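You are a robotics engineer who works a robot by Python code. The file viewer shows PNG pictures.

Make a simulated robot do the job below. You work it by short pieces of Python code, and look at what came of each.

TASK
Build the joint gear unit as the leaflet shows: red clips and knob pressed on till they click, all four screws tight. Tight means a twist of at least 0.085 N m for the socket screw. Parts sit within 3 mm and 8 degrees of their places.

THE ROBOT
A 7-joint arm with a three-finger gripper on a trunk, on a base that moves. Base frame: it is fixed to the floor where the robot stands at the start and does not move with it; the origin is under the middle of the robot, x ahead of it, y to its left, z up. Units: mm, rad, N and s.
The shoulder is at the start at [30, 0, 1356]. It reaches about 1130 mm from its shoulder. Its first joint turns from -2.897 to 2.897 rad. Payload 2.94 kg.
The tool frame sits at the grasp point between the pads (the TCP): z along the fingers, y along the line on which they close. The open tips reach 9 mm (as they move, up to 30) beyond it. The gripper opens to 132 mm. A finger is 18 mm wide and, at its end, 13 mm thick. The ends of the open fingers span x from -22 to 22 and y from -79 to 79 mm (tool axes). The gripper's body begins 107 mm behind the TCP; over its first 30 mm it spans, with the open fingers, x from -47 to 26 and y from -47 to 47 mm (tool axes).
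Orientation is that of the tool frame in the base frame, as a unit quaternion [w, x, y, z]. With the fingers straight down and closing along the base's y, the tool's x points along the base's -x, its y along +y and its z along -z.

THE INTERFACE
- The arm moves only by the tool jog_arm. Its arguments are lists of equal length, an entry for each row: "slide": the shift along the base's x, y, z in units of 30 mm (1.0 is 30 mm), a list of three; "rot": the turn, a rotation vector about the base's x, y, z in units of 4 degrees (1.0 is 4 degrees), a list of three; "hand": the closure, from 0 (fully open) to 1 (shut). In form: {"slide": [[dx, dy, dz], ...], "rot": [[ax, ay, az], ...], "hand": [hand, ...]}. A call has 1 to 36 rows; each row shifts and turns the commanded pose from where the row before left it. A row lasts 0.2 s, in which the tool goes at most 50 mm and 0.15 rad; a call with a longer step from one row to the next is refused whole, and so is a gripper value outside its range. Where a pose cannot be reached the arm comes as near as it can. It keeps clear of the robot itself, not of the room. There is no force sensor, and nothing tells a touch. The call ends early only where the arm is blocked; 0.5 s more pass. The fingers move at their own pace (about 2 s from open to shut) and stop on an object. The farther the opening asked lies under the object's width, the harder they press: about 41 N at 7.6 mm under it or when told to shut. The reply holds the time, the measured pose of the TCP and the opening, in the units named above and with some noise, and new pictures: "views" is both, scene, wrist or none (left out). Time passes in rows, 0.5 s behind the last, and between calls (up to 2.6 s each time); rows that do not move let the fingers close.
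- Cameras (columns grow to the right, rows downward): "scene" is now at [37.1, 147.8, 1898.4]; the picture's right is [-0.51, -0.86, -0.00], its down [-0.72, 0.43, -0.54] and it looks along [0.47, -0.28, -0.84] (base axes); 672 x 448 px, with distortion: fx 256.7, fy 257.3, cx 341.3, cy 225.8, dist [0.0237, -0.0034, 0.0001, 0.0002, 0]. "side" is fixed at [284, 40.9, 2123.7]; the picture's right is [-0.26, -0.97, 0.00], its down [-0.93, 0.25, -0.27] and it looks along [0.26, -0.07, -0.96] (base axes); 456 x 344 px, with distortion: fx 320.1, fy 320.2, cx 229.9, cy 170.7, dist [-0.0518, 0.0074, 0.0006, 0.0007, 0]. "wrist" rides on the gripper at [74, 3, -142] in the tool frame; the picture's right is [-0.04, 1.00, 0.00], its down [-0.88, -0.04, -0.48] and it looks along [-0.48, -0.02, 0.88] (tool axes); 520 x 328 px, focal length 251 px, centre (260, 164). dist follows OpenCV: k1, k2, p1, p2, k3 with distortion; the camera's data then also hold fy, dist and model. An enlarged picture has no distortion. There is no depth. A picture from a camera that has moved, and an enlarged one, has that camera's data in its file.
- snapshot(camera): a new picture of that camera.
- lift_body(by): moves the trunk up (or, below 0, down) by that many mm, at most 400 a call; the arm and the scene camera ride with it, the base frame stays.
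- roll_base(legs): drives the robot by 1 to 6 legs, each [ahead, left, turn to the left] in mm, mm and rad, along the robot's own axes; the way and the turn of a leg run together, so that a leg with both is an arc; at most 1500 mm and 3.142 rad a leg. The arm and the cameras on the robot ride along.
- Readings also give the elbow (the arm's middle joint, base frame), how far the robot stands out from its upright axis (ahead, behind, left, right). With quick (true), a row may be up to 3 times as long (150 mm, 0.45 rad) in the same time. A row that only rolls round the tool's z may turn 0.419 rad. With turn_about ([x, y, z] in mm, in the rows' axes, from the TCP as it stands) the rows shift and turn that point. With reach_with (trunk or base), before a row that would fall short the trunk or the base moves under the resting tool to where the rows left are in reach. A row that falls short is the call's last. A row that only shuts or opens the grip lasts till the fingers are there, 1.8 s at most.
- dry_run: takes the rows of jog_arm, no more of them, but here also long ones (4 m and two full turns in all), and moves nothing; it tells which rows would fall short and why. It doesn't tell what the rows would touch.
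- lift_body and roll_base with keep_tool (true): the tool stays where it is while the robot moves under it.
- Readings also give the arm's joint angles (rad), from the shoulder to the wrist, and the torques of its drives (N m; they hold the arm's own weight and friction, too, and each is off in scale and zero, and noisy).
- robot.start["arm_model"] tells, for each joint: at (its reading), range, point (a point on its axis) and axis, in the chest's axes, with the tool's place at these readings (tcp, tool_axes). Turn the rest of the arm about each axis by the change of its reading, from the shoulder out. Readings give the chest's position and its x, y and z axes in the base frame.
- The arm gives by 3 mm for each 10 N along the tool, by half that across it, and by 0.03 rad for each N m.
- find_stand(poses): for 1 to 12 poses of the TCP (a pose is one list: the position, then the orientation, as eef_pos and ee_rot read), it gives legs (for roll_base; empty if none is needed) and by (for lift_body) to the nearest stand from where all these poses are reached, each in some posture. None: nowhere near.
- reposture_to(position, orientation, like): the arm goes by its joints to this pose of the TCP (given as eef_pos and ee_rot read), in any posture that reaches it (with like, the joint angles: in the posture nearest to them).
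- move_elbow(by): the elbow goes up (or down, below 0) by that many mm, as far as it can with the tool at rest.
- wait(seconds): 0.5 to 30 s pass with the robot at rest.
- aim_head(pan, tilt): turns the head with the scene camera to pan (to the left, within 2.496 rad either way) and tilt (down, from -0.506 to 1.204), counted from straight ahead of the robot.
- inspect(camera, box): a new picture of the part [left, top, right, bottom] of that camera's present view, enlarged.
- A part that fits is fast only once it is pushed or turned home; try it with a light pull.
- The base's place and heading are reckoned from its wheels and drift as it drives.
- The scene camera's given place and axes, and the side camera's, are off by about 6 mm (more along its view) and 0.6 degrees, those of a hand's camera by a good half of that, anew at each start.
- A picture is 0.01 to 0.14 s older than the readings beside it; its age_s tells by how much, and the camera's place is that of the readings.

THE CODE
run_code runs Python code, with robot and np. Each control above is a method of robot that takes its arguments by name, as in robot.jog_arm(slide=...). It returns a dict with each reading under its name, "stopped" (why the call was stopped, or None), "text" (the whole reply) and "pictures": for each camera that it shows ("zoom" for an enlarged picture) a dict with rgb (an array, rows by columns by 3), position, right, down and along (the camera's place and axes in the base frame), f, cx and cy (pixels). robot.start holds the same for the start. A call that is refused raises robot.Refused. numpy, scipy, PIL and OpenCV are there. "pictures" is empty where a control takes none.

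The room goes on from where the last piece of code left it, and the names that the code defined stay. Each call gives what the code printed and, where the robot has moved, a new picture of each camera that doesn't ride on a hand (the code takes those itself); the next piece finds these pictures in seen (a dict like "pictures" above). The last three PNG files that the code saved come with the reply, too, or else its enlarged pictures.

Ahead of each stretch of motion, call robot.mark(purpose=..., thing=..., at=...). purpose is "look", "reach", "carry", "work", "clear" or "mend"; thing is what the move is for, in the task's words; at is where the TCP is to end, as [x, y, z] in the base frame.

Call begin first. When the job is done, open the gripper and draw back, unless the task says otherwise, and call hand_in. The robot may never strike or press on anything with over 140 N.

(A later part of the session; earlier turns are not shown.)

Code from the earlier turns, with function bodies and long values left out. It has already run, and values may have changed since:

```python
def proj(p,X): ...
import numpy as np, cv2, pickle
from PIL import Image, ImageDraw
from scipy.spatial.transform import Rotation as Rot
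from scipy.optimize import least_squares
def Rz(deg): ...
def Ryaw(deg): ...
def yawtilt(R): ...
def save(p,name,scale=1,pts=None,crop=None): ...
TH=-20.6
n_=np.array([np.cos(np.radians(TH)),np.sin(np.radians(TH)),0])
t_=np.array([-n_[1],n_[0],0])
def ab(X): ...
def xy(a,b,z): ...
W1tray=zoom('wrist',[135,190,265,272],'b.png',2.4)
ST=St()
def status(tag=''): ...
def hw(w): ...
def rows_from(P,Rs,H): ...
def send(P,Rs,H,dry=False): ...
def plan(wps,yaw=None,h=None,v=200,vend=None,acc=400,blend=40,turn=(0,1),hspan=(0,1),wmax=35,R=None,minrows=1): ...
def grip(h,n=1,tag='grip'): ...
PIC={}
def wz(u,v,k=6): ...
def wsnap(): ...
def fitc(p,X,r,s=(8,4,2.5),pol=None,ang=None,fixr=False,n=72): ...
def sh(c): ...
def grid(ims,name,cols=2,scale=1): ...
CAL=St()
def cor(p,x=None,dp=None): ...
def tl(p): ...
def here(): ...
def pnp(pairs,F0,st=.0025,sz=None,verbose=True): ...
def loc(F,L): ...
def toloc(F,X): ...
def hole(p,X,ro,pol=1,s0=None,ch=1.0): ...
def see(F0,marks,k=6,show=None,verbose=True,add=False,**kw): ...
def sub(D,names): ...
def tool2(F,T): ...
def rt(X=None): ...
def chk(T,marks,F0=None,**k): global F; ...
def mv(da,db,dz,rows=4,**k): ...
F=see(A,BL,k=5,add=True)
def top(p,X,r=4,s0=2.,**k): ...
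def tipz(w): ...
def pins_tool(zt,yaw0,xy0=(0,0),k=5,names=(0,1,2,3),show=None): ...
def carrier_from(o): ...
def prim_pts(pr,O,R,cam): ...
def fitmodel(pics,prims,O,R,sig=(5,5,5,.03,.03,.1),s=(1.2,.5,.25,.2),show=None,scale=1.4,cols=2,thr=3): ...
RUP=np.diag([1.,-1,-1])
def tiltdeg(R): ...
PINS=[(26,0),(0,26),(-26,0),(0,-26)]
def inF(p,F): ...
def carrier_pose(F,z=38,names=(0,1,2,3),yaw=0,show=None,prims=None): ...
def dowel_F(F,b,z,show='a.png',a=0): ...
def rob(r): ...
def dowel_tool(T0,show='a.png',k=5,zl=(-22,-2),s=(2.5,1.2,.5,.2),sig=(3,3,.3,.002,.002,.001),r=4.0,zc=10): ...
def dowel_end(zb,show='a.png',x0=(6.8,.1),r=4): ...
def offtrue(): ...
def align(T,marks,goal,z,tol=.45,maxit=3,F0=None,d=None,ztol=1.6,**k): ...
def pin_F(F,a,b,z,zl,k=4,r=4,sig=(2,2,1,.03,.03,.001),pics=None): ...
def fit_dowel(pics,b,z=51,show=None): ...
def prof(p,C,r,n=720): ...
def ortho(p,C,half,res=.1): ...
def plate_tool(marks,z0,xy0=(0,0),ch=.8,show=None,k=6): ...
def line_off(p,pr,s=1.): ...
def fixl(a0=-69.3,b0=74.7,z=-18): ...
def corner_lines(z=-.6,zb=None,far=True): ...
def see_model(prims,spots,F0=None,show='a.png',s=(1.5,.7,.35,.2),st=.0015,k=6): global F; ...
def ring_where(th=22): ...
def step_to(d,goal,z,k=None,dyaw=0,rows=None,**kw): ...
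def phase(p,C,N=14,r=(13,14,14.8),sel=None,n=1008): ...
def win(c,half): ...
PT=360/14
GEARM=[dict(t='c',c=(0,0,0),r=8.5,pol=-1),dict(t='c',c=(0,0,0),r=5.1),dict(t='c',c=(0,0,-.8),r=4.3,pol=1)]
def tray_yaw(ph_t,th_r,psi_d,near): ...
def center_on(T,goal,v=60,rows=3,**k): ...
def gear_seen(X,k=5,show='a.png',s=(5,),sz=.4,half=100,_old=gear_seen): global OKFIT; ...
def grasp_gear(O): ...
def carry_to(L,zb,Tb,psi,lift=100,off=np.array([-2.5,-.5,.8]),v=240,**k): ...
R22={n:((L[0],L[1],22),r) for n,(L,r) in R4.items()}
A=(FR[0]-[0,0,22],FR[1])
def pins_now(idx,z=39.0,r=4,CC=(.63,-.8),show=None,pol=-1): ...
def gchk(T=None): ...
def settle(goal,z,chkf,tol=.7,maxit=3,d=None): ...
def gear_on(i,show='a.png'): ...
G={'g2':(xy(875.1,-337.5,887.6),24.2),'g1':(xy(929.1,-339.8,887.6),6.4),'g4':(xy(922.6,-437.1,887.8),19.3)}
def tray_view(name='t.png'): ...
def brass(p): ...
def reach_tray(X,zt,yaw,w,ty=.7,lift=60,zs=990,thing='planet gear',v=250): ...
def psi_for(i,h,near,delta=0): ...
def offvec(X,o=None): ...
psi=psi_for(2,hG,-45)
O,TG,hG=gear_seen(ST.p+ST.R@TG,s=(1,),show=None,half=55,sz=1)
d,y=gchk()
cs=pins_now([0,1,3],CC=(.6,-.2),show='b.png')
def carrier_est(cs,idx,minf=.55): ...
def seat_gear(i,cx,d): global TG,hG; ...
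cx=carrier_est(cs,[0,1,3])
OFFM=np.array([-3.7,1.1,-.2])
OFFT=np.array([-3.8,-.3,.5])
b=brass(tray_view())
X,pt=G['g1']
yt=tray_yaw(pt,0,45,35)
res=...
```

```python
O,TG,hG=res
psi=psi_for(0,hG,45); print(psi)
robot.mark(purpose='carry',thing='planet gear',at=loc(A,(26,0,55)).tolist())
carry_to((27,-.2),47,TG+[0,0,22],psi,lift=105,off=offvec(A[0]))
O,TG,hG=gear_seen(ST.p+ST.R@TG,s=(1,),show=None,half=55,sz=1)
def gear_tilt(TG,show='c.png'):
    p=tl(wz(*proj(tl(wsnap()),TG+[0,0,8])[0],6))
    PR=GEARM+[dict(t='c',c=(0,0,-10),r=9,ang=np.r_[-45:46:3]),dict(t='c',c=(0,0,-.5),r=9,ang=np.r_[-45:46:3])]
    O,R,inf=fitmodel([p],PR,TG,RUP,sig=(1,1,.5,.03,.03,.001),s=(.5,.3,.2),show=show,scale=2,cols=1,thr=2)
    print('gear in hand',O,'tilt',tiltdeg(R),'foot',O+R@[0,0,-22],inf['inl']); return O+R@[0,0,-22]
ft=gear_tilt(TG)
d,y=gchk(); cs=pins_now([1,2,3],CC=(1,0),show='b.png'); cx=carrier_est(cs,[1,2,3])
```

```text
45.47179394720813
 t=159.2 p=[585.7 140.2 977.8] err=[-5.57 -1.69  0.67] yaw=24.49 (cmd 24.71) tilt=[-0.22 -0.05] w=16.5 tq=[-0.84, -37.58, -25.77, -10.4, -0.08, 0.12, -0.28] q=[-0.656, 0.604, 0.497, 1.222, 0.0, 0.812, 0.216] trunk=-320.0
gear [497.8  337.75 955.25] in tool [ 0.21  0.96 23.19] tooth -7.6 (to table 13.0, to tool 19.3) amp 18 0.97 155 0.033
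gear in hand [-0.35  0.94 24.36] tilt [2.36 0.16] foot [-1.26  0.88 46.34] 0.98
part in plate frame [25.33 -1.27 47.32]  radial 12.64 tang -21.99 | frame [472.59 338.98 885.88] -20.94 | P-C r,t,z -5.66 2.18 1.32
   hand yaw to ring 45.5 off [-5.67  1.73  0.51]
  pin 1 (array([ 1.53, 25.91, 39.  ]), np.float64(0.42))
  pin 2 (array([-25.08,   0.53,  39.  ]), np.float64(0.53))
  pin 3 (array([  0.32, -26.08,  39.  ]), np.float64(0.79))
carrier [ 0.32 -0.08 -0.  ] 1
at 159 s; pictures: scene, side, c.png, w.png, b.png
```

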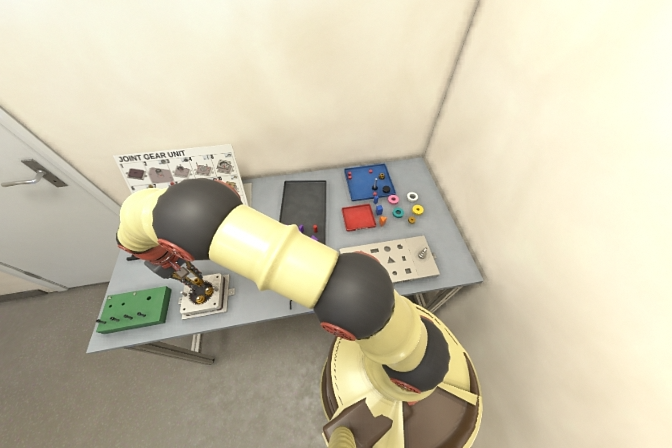

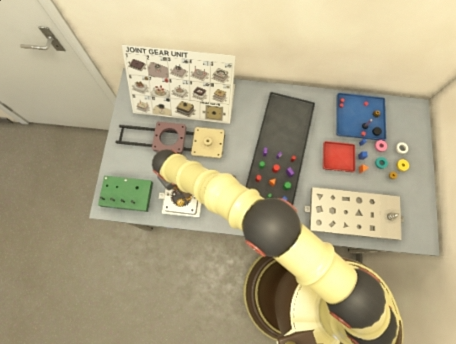

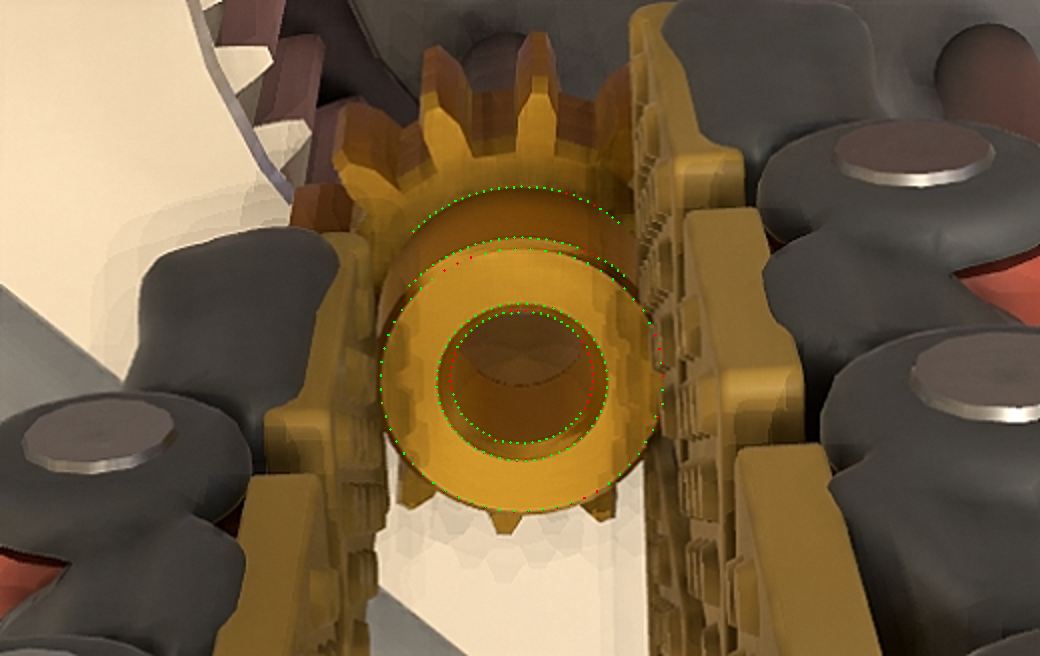

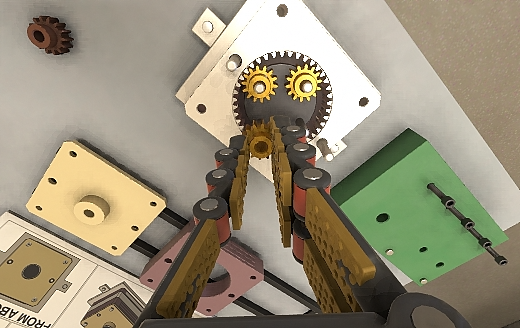

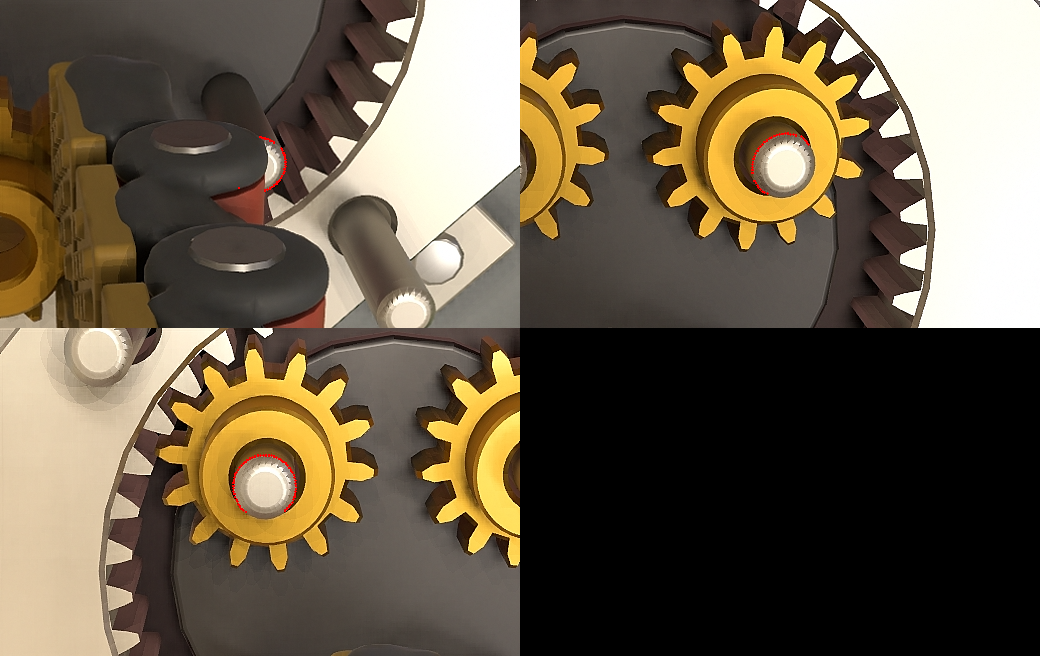

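```python
cx=carrier_est(cs,[1,2,3],.4)
TG=np.array([-.25,.94,24.15]); u=np.array([np.sin(np.radians(2.2)),np.sin(np.radians(.15)),-1]); u/=np.linalg.norm(u); TF=TG-22*u
def gchk(T=None):
    d=chk(TF if T is None else T,R22,ch=.8); y=yawtilt(ST.W['Rt'])[0]-F[1]
    print('   hand yaw to ring %.1f'%y,'off',offtrue()); return d,y
def upright(u):
    a=ST.CR@u; v=np.cross(a,[0,0,1]); return Rot.from_rotvec(v/np.linalg.norm(v)*np.arcsin(np.linalg.norm(v))).as_matrix()@ST.CR
goal=cx[:2]+Rz(cx[2])[:2,:2]@np.array(PINS[0],float)
Rn=Rz(1.0-((y+hG)%PT-PT/2))@upright(u); d=tool2(F,TF)+Rz(-A[1])@((Rn-ST.CR)@TF); print(d,goal)
step_to(d,goal,42,k=.4,R=Rn,rows=5); ST.yaw=yawtilt(ST.CR)[0]
d,y=gchk(); print((y+hG)%PT-PT/2)
```

```text
carrier [ 0.92 -0.08 -1.31] 3
[24.98 -1.58 46.37] [26.91 -0.68]
 t=160.7 p=[588.4 140.  974.7] err=[-4.22 -1.79  1.65] yaw=25.07 (cmd 25.19) tilt=[-1.12  1.86] w=16.5 tq=[-0.95, -38.39, -25.87, -10.65, 0.16, 0.14, -0.34] q=[-0.651, 0.642, 0.478, 1.187, 0.007, 0.864, 0.199] trunk=-320.0
part in plate frame [28.23 -0.42 42.07]  radial 14.99 tang -23.93 | frame [472.48 339.32 886.59] -20.84 | P-C r,t,z -3.79 1.37 1.80
   hand yaw to ring 45.9 off [-4.02  0.71  0.3 ]
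0.9766983546943244
at 161 s; pictures: scene, side, w.png
```

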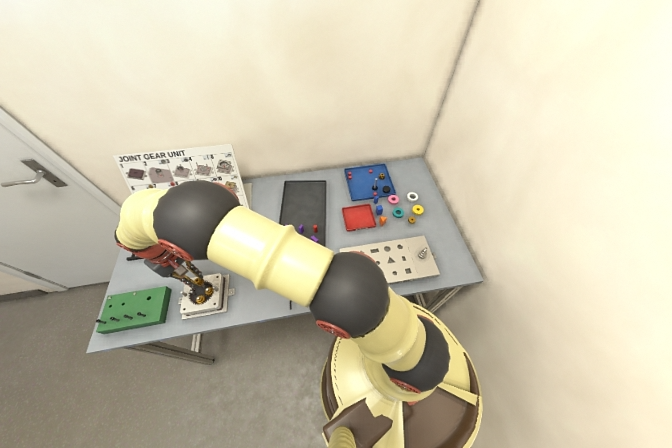

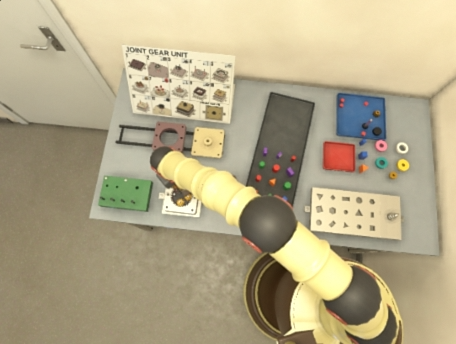

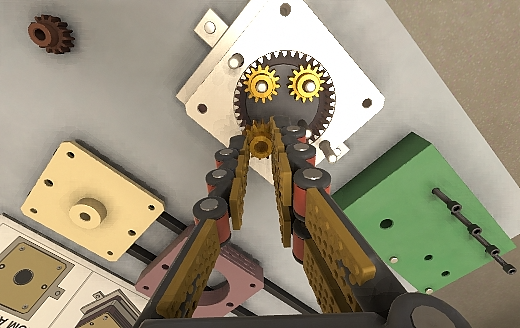

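```python
def seat_gear(i,cx,d):
    goal=cx[:2]+Rz(cx[2])[:2,:2]@np.array(PINS[i],float)
    d=settle(goal,41.8,gchk,d=d,tol=.8)
    if np.hypot(*(d[:2]-goal))>1.0: print('not lined up'); return
    step_to(d,goal,25,k=.3,rows=6); d,y=gchk()
    O,T2,h2=gear_seen(ST.W['P']+ST.W['Rt']@TG,s=(1,),show='b.png',half=55,sz=1)
    gap=(y+hG-90*i)%PT-PT/2; print('gap off radial %.1f'%gap)
    if abs(d[2]-25)>2 or np.linalg.norm(T2-TG)>1.5 or abs(gap)>2.5: print('check'); return
    step_to(d,goal,10.6,k=0.2,rows=6); d,y=gchk()
    O,T2,h2=gear_seen(ST.W['P']+ST.W['Rt']@TG,s=(1,),show='b.png',half=55,sz=1)
    if d[2]+(TG[2]-T2[2])<13:
        robot.mark(purpose='clear',thing='planet gear',at=ST.C.tolist())
        grip(hw(23)); d,y=gchk(); gear_on(i)
    else: print('not down')
seat_gear(0,cx,d)
```

```text
part in plate frame [28.42 -0.83 42.08]  radial 14.72 tang -24.32 | frame [472.35 339.7  886.6 ] -20.84 | P-C r,t,z -2.79 0.38 1.93
   hand yaw to ring 45.9 off [-3.24 -0.53  0.43]
part in plate frame [27.26 -1.59 41.66]  radial 13.41 tang -23.79 | frame [473.12 339.3  885.46] -20.86 | P-C r,t,z -3.40 -0.62 0.49
   hand yaw to ring 45.9 off [-3.98 -0.79  0.1 ]
part in plate frame [26.69 -0.84 41.3 ]  radial 13.76 tang -22.88 | frame [472.17 339.3  886.16] -20.77 | P-C r,t,z -3.93 0.88 0.60
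   hand yaw to ring 45.9 off [-4.07 -0.16 -0.49]
 t=164.3 p=[587.6 142.5 957.9] err=[-3.41  0.09  1.22] yaw=25.18 (cmd 25.19) tilt=[-1.26  1.95] w=16.5 tq=[-0.87, -39.01, -26.46, -11.01, 0.12, -0.1, -0.37] q=[-0.654, 0.665, 0.487, 1.18, 0.007, 0.841, 0.201] trunk=-320.0
part in plate frame [26.37 -0.06 25.25]  radial 14.26 tang -22.18 | frame [472.88 339.56 885.83] -20.76 | P-C r,t,z -3.00 1.58 0.62
   hand yaw to ring 45.9 off [-3.71  1.02 -0.15]
gear [499.1  339.68 932.95] in tool [-0.29  0.94 24.34] tooth -7.0 (to table 13.6, to tool 19.3) amp 18 0.95 146 0.026
gap off radial 1.0
 t=165.7 p=[586.9 140.6 942. ] err=[-4.41 -1.03 -0.03] yaw=25.07 (cmd 25.19) tilt=[-1.01  1.89] w=16.5 tq=[0.11, -39.3, -26.31, -10.0, -0.04, 0.38, -0.31] q=[-0.653, 0.681, 0.496, 1.175, 0.009, 0.82, 0.199] trunk=-320.0
part in plate frame [26.34 -0.58 10.74]  radial 13.85 tang -22.41 | frame [473.09 339.71 885.6 ] -20.74 | P-C r,t,z -3.16 1.84 0.45
   hand yaw to ring 45.9 off [-4.03  1.65 -0.02]
gear [499.23 339.06 918.52] in tool [-0.13  0.96 23.97] tooth -7.2 (to table 13.4, to tool 19.1) amp 23 0.96 114 0.035
grip t=166.8 p=[587.4 140.6 942.5] err=[-3.91 -1.03  0.47] yaw=25.07 (cmd 25.19) tilt=[-1.01  1.89] w=22.6 tq=[-0.89, -37.71, -25.3, -10.14, 0.17, 0.11, -0.23] q=[-0.653, 0.682, 0.496, 1.175, 0.009, 0.822, 0.199] trunk=-320.0
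part in plate frame [25.71 -1.11 10.78]  radial 13.04 tang -22.18 | frame [472.9  340.29 885.67] -20.78 | P-C r,t,z -3.50 2.52 0.56
   hand yaw to ring 45.9 off [-4.73  1.86  0.02]
gear [498.78 339.39 917.59] in tool [-0.6   0.91 24.99] tooth -6.8 (to table 13.8, to tool 19.5) amp 27 0.94 122 0.027
hub top in ring frame [25.89 -0.82 31.92] gap off radial 1.1
at 167 s; pictures: scene, side, b.png, w.png, a.png
```

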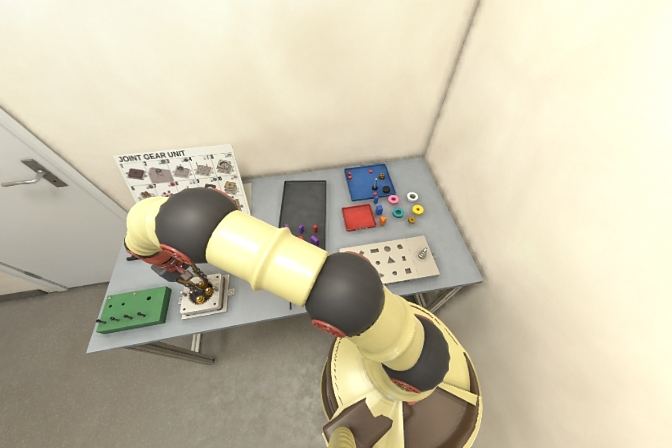

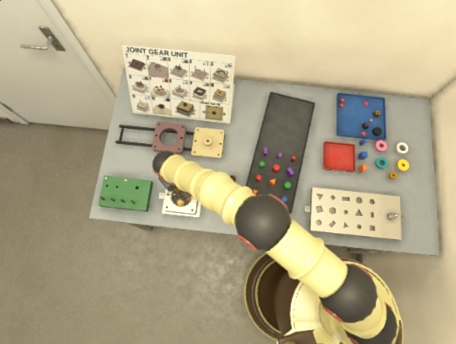

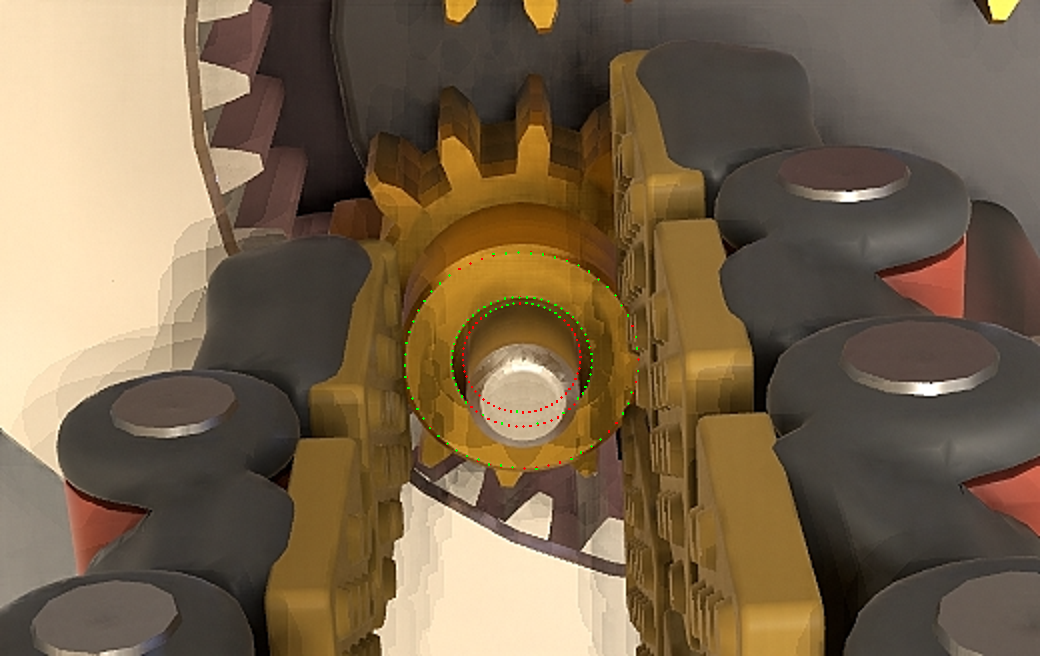

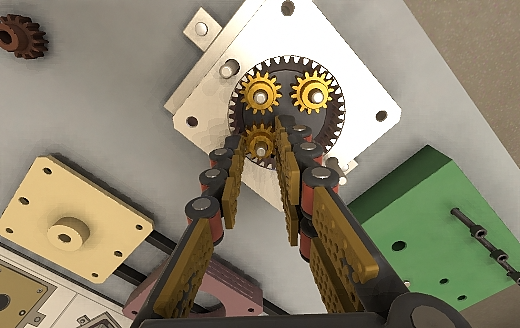

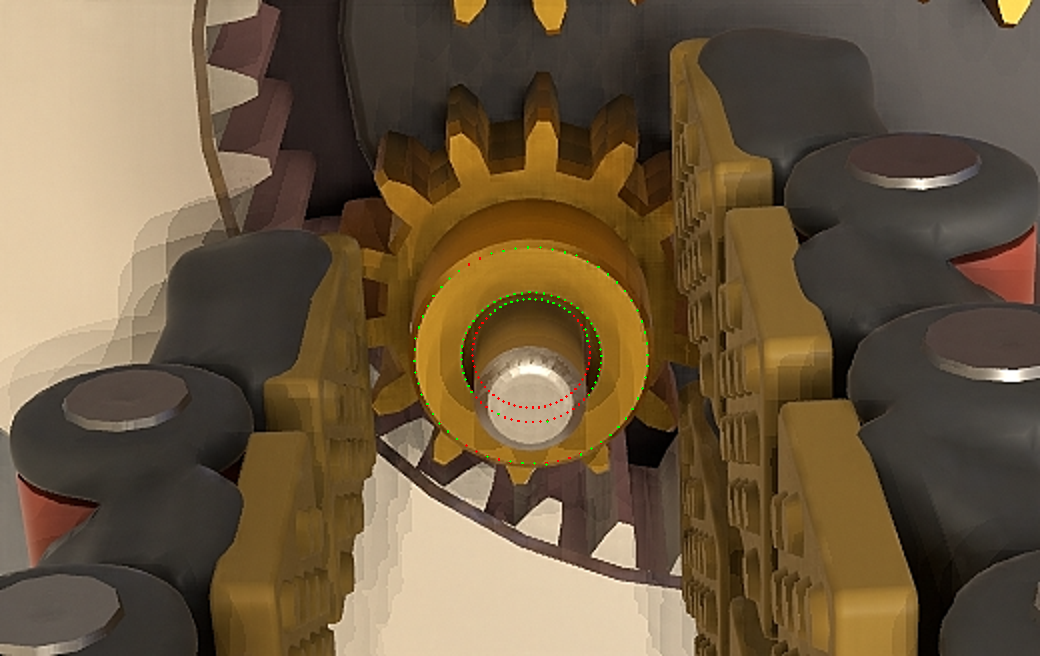

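```python
def reach_tray(X,zt,yaw,w,ty=.7,lift=60,zs=990,thing='planet gear',v=250,tx=0):
    tgt=X-Ryaw(yaw)@np.array([tx,ty,zt])-OFFT
    robot.mark(purpose='reach',thing=thing,at=(tgt+OFFT).tolist())
    z=max(ST.C[2]+lift,zs)
    wp=[np.r_[ST.C[:2],z],np.r_[tgt[:2],zs],tgt]
    P,Rs,H,y=plan(wp,yaw=yaw,R=Ryaw(yaw),turn=(.15,.78),h=hw(w),hspan=(.2,1),v=v,acc=170,blend=38)
    r=robot.dry_run(**rows_from(P[:36],Rs[:36],H[:36]))
    if 'every row' not in r['text']: print(r['text']); return False
    send(P,Rs,H); ST.yaw=y; status(); return True
OFFT=np.array([-4.2,-.6,.7])
b=brass(tray_view()); print(b)
X,pt=G['g4']; yt=tray_yaw(pt,91,135,70); print(yt)
if len(b)==1 and np.hypot(*(b[0][:2]-[926,-446]))<4 and reach_tray(X,23.5,TH+yt,29): res=grasp_gear(X)
```

```text
[array([ 925., -446.,  880.])]
76.15714285714284
 t=173.4 p=[ 709.7 -734.1  910.8] err=[-4.9  -0.54  0.2 ] yaw=55.54 (cmd 55.56) tilt=[ 0.11 -0.2 ] w=28.4 tq=[-0.72, -44.72, -27.77, -12.39, 0.06, 0.18, -0.34] q=[0.599, 1.11, 0.267, 0.719, 0.005, 1.037, -1.58] trunk=-320.0
gear [ 922.28 -436.35  887.22] in tool [-0.88  0.5  24.2 ] tooth -1.4 (to table 19.2, to tool 20.3) amp 29 0.97 159 0.023
grip t=175.0 p=[ 709.7 -734.8  910.5] err=[-4.9  -1.24 -0.1 ] yaw=55.54 (cmd 55.56) tilt=[ 0.36 -0.2 ] w=16.3 tq=[-0.44, -44.62, -27.13, -11.3, -0.2, 0.2, -0.32] q=[0.6, 1.115, 0.265, 0.716, 0.007, 1.042, -1.581] trunk=-320.0
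gear [ 922.81 -437.81  887.9 ] in tool [-0.61  0.35 23.29] tooth -1.5 (to table 19.1, to tool 20.1) amp 18 0.97 150 0.03
at 175 s; pictures: scene, side, t.png, a.png, b.png
```

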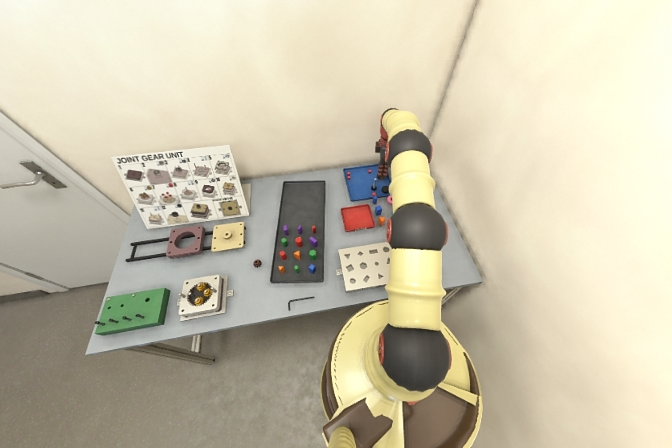

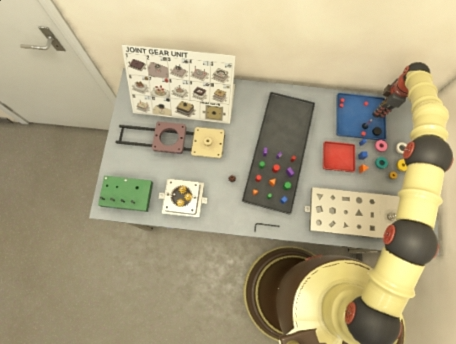

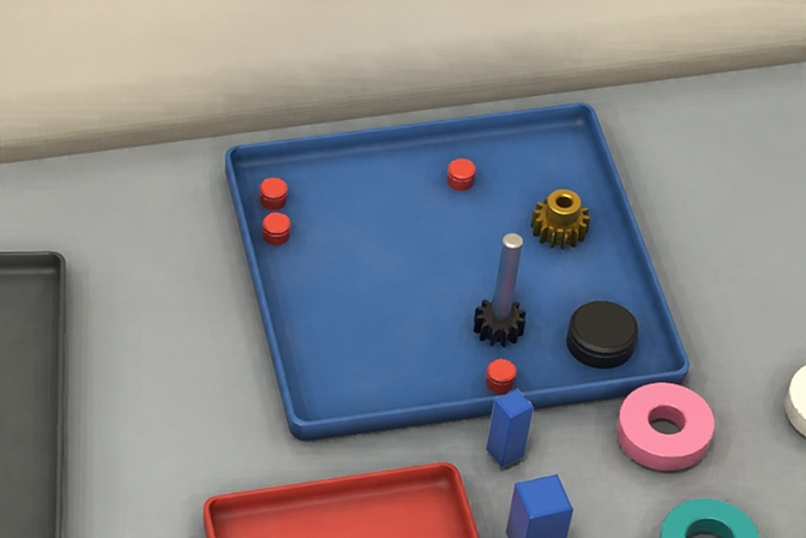

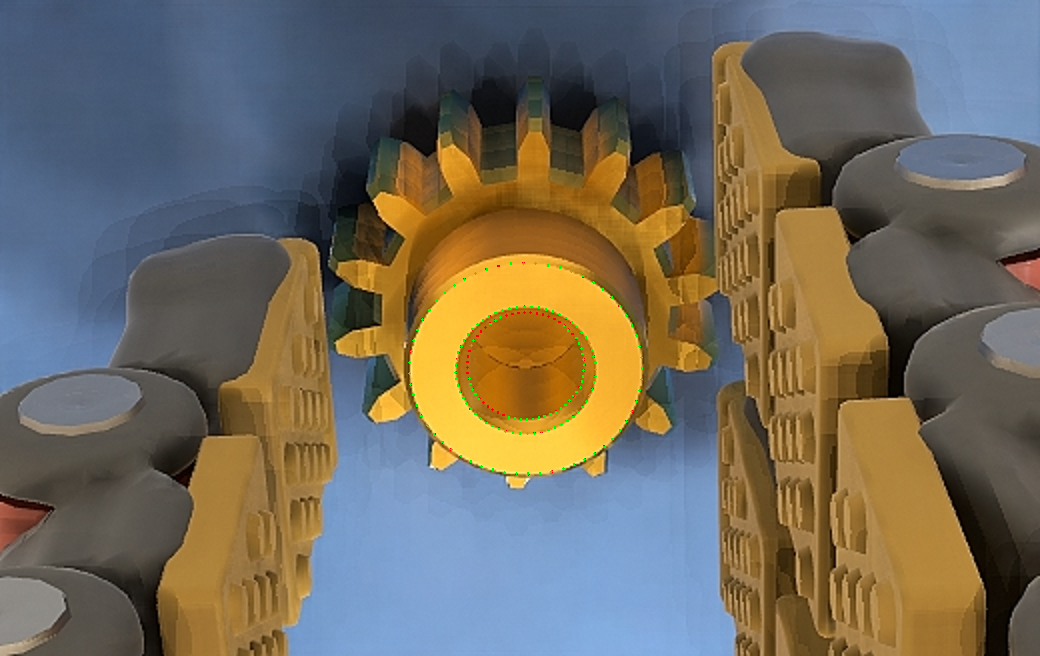

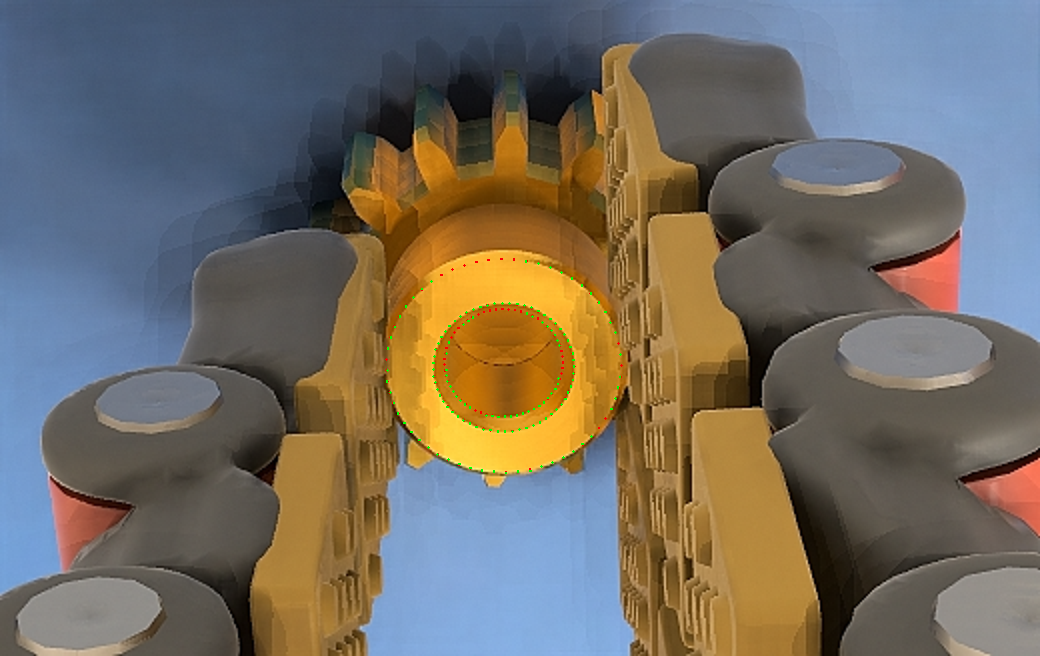

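```python
O,TG,hG=res
psi=psi_for(1,hG,135,1.0); print(psi)
robot.mark(purpose='carry',thing='planet gear',at=loc(A,(0,26,55)).tolist())
carry_to((.8,25.8),46.5,TG+[0,0,22],psi,lift=105,off=offvec(A[0],np.array([-4.3,1.1,0])))
O,TG,hG=gear_seen(ST.p+ST.R@TG,s=(1,),show=None,half=55,sz=1)
TF=gear_tilt(TG,show=None)
d,y=gchk(); cs=pins_now([0,2,3],CC=(.3,-.2),show='b.png'); cx=carrier_est(cs,[0,2,3],.4); save(ST.W,'a.png',2)
```

```text
135.19291390898462
 t=181.6 p=[571.7 175.7 979. ] err=[-4.57 -0.48  2.08] yaw=114.34 (cmd 114.43) tilt=[0.06 0.1 ] w=16.3 tq=[-1.63, -38.36, -26.0, -10.16, 0.03, 0.07, -0.21] q=[-0.707, 0.634, 0.48, 1.19, 0.002, 0.833, -1.299] trunk=-320.0
gear [472.81 366.26 955.99] in tool [-0.67  0.35 23.5 ] tooth 7.7 (to table 2.6, to tool 22.0) amp 2 0.99 155 0.031
gear in hand [-0.96  0.35 24.07] tilt [0.83 0.44] foot [-1.28  0.18 46.07] 0.99
part in plate frame [-0.33 27.74 47.31]  radial 23.92 tang 14.04 | frame [472.75 339.14 886.07] -20.84 | P-C r,t,z -3.37 2.54 2.56
   hand yaw to ring 135.1 off [-3.45  2.36  1.6 ]
  pin 0 (array([26.12, -0.85, 39.  ]), np.float64(1.0))
  pin 2 (array([-25.85,   0.1 ,  39.  ]), np.float64(0.28))
  pin 3 (array([ -0.36, -26.38,  39.  ]), np.float64(0.58))
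carrier [ 0.11 -0.39 -0.99] 2
at 182 s; pictures: scene, side, w.png, b.png, a.png
```

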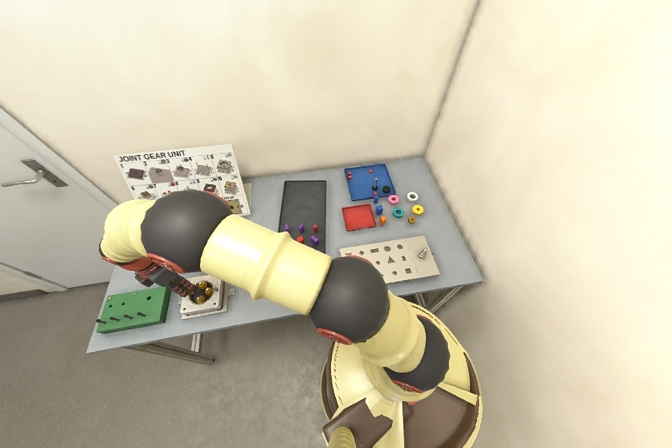

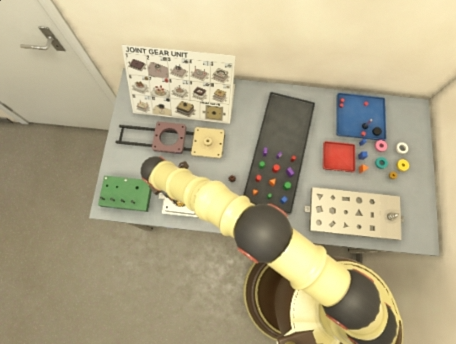

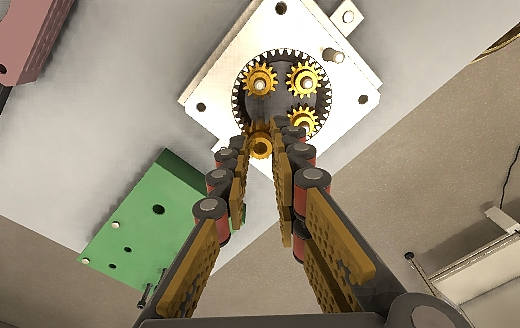

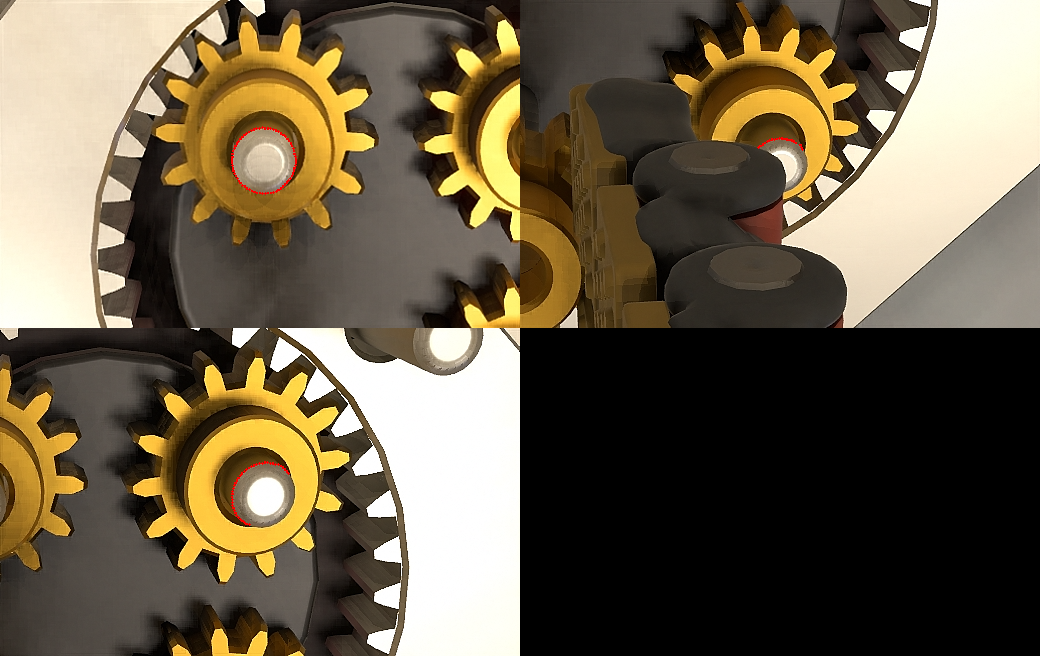

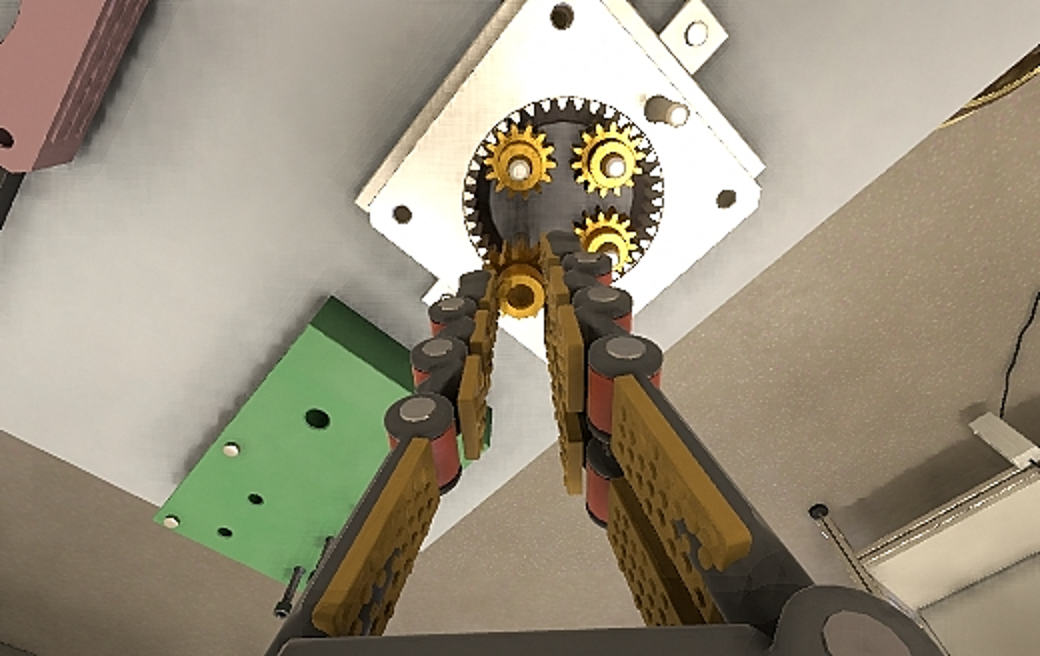

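```python
hG=20.15; TF=np.array([-1.05,.28,45.8]); d=tool2(F,TF)
seat_gear(1,cx,d)
```

```text
part in plate frame [-0.2  25.45 42.11]  radial 21.98 tang 12.83 | frame [472.56 338.76 886.13] -20.80 | P-C r,t,z -4.60 2.28 1.70
   hand yaw to ring 135.1 off [-4.12  2.07  0.65]
 t=183.9 p=[572.5 173.  955.6] err=[-3.88 -1.94  0.07] yaw=114.34 (cmd 114.43) tilt=[0.06 0.1 ] w=16.3 tq=[-0.97, -37.79, -24.52, -8.96, -0.21, 0.39, -0.27] q=[-0.705, 0.656, 0.494, 1.185, 0.003, 0.798, -1.302] trunk=-320.0
part in plate frame [ 0.41 25.13 25.16]  radial 22.01 tang 12.14 | frame [473.43 339.97 885.17] -20.84 | P-C r,t,z -3.40 1.66 0.65
   hand yaw to ring 135.1 off [-4.47  1.63  0.56]
gear [474.15 364.65 932.83] in tool [-0.61  0.35 23.36] tooth 6.7 (to table 1.6, to tool 21.0) amp 7 0.98 135 0.029
gap off radial 1.0
 t=185.3 p=[572.3 174.  942.4] err=[-4.2  -1.32  1.28] yaw=114.34 (cmd 114.43) tilt=[-0.1   0.06] w=16.3 tq=[-1.75, -37.88, -26.13, -10.22, 0.11, -0.1, -0.28] q=[-0.705, 0.679, 0.497, 1.175, 0.002, 0.785, -1.3] trunk=-320.0
part in plate frame [ 0.73 25.72 11.38]  radial 22.66 tang 12.18 | frame [472.06 339.07 885.85] -20.75 | P-C r,t,z -4.38 2.26 1.91
   hand yaw to ring 135.1 off [-4.17  1.55  1.19]
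gear [473.11 364.44 919.66] in tool [-0.62  0.36 23.37] tooth 6.4 (to table 1.3, to tool 20.7) amp 11 0.96 124 0.043
grip t=186.1 p=[571.9 173.5 942.3] err=[-4.6  -1.82  1.18] yaw=114.34 (cmd 114.43) tilt=[-0.1   0.06] w=22.6 tq=[-0.63, -37.56, -25.65, -9.88, 0.07, 0.18, -0.33] q=[-0.705, 0.679, 0.497, 1.175, 0.0, 0.785, -1.299] trunk=-320.0
part in plate frame [ 0.54 25.14 11.33]  radial 22.07 tang 12.06 | frame [472.06 339.03 885.87] -20.75 | P-C r,t,z -4.99 2.14 1.87
   hand yaw to ring 135.1 off [-4.76  1.45  1.13]
gear [472.77 364.33 917.71] in tool [-1.07  0.12 25.29] tooth 6.3 (to table 1.2, to tool 20.6) amp 17 0.95 131 0.034
hub top in ring frame [ 0.64 25.31 31.84] gap off radial 1.4
at 186 s; pictures: scene, side, b.png, w.png, a.png
```

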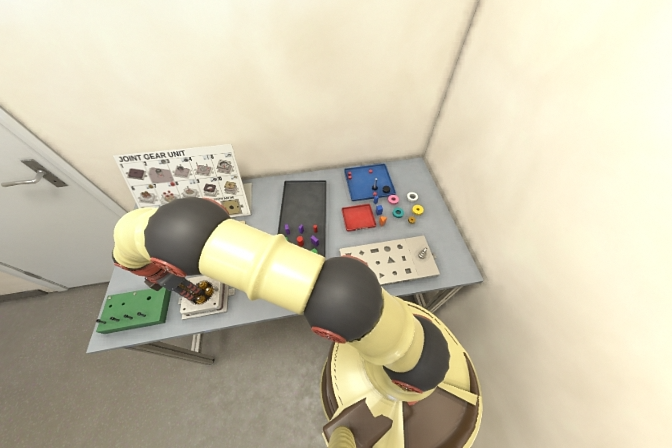

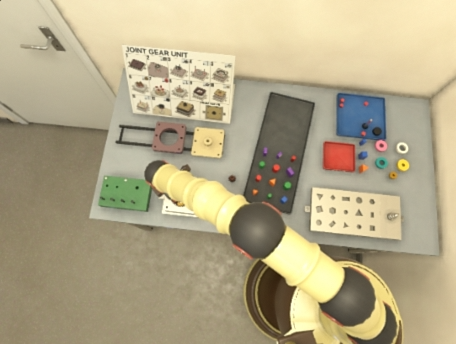

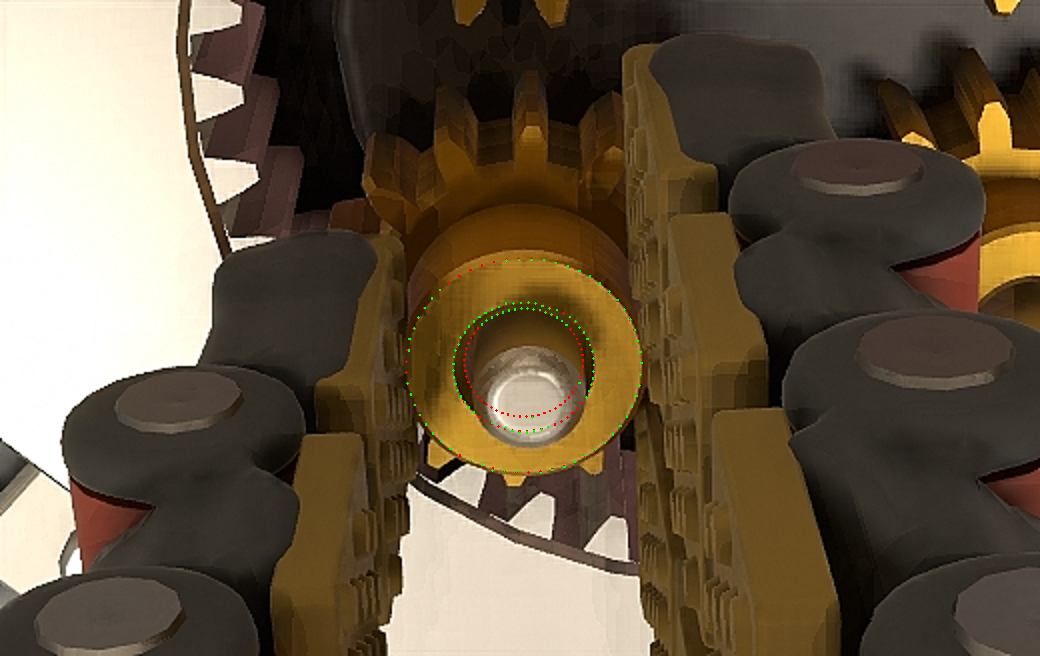

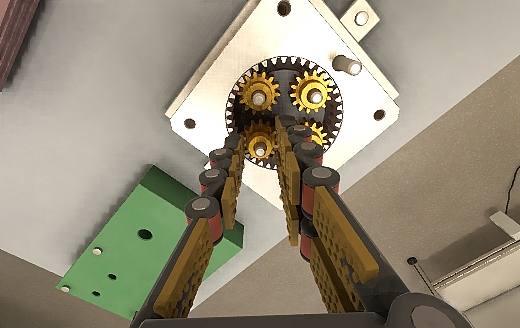

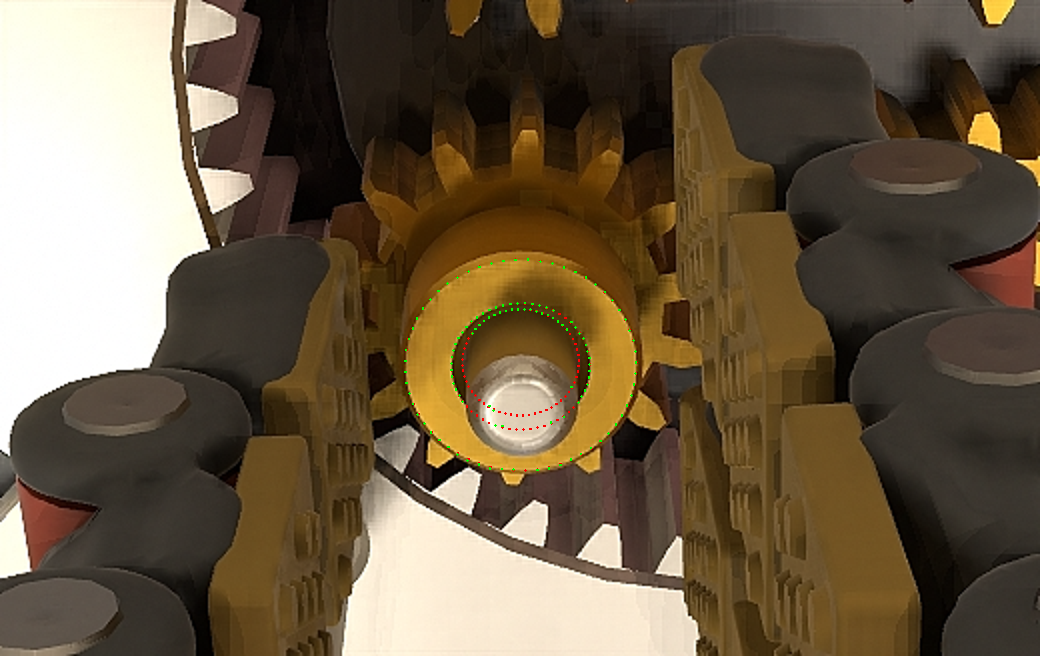

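```python
def ortho_ab(p,a,b,z,half=45,res=.1,marks=[]):
    g=np.arange(-half,half,res); Aa,Bb=np.meshgrid(-g,-g,indexing='ij'); P=(Aa+a)[...,None]*n_+(Bb+b)[...,None]*t_+np.array([0,0,z])
    U=proj(p,P.reshape(-1,3)).astype(np.float32).reshape(len(g),len(g),2); im=Image.fromarray(cv2.remap(p['rgb'],U[...,0],U[...,1],cv2.INTER_CUBIC)); d=ImageDraw.Draw(im)
    for k in range(-40,41,10):
        x=(half-k)/res; d.line([x,0,x,12],fill='yellow'); d.text((x+2,12),str(round(b+k)),fill='yellow'); d.line([0,x,12,x],fill='yellow'); d.text((14,x-5),str(round(a+k)),fill='yellow')
    return im
for n in('c1','c2','c3','c4'): print(n,ab(CAL.L[n][:3]))
for p in [PIC['f48'][0],PIC['tray1'][4]]:
    print([sh(fitc(cor(p),np.r_[CAL.L[n][:2],875.8],7.5,s=(6,3),pol=(-1,0,1))) for n in('c1','c2')])
print(sh(fitc(cor(PIC['tray1'][2]),xy(970,-391,875.8),7.5,s=(10,5,3),pol=(-1,0,1))))
print(sh(fitc(cor(PIC['tray1'][1]),xy(826,-378,875.8),7.5,s=(10,5,3),pol=(-1,0,1))))
grid([ortho_ab(cor(PIC['f48'][0]),975,-290,874.5,res=.13),ortho_ab(cor(PIC['tray0'][1]),835,-380,874.5,res=.13),ortho_ab(cor(W1tray),835,-380,874.5,res=.13),ortho_ab(cor(PIC['tray1'][4]),975,-290,874.5,res=.13)],'a.png',2)
```

```text
c1 [ 972.83 -287.04  875.13]
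c2 [ 946.78 -283.51  875.69]
c3 [ 966.99 -391.19  877.94]
c4 [ 823.54 -377.83  878.03]
['[ 972.4 -287.   875.8] r=7.47 in=0.99 rms=0.049', '[ 946.73 -283.5   875.8 ] r=7.47 in=1.00 rms=0.044']
['[ 972.36 -287.07  875.8 ] r=7.42 in=1.00 rms=0.084', '[ 946.71 -283.55  875.8 ] r=7.44 in=0.97 rms=0.064']
[ 968.3  -391.96  875.8 ] r=7.48 in=1.00 rms=0.078
[ 825.15 -377.99  875.8 ] r=7.49 in=0.72 rms=0.026
at 186 s; pictures: a.png
```

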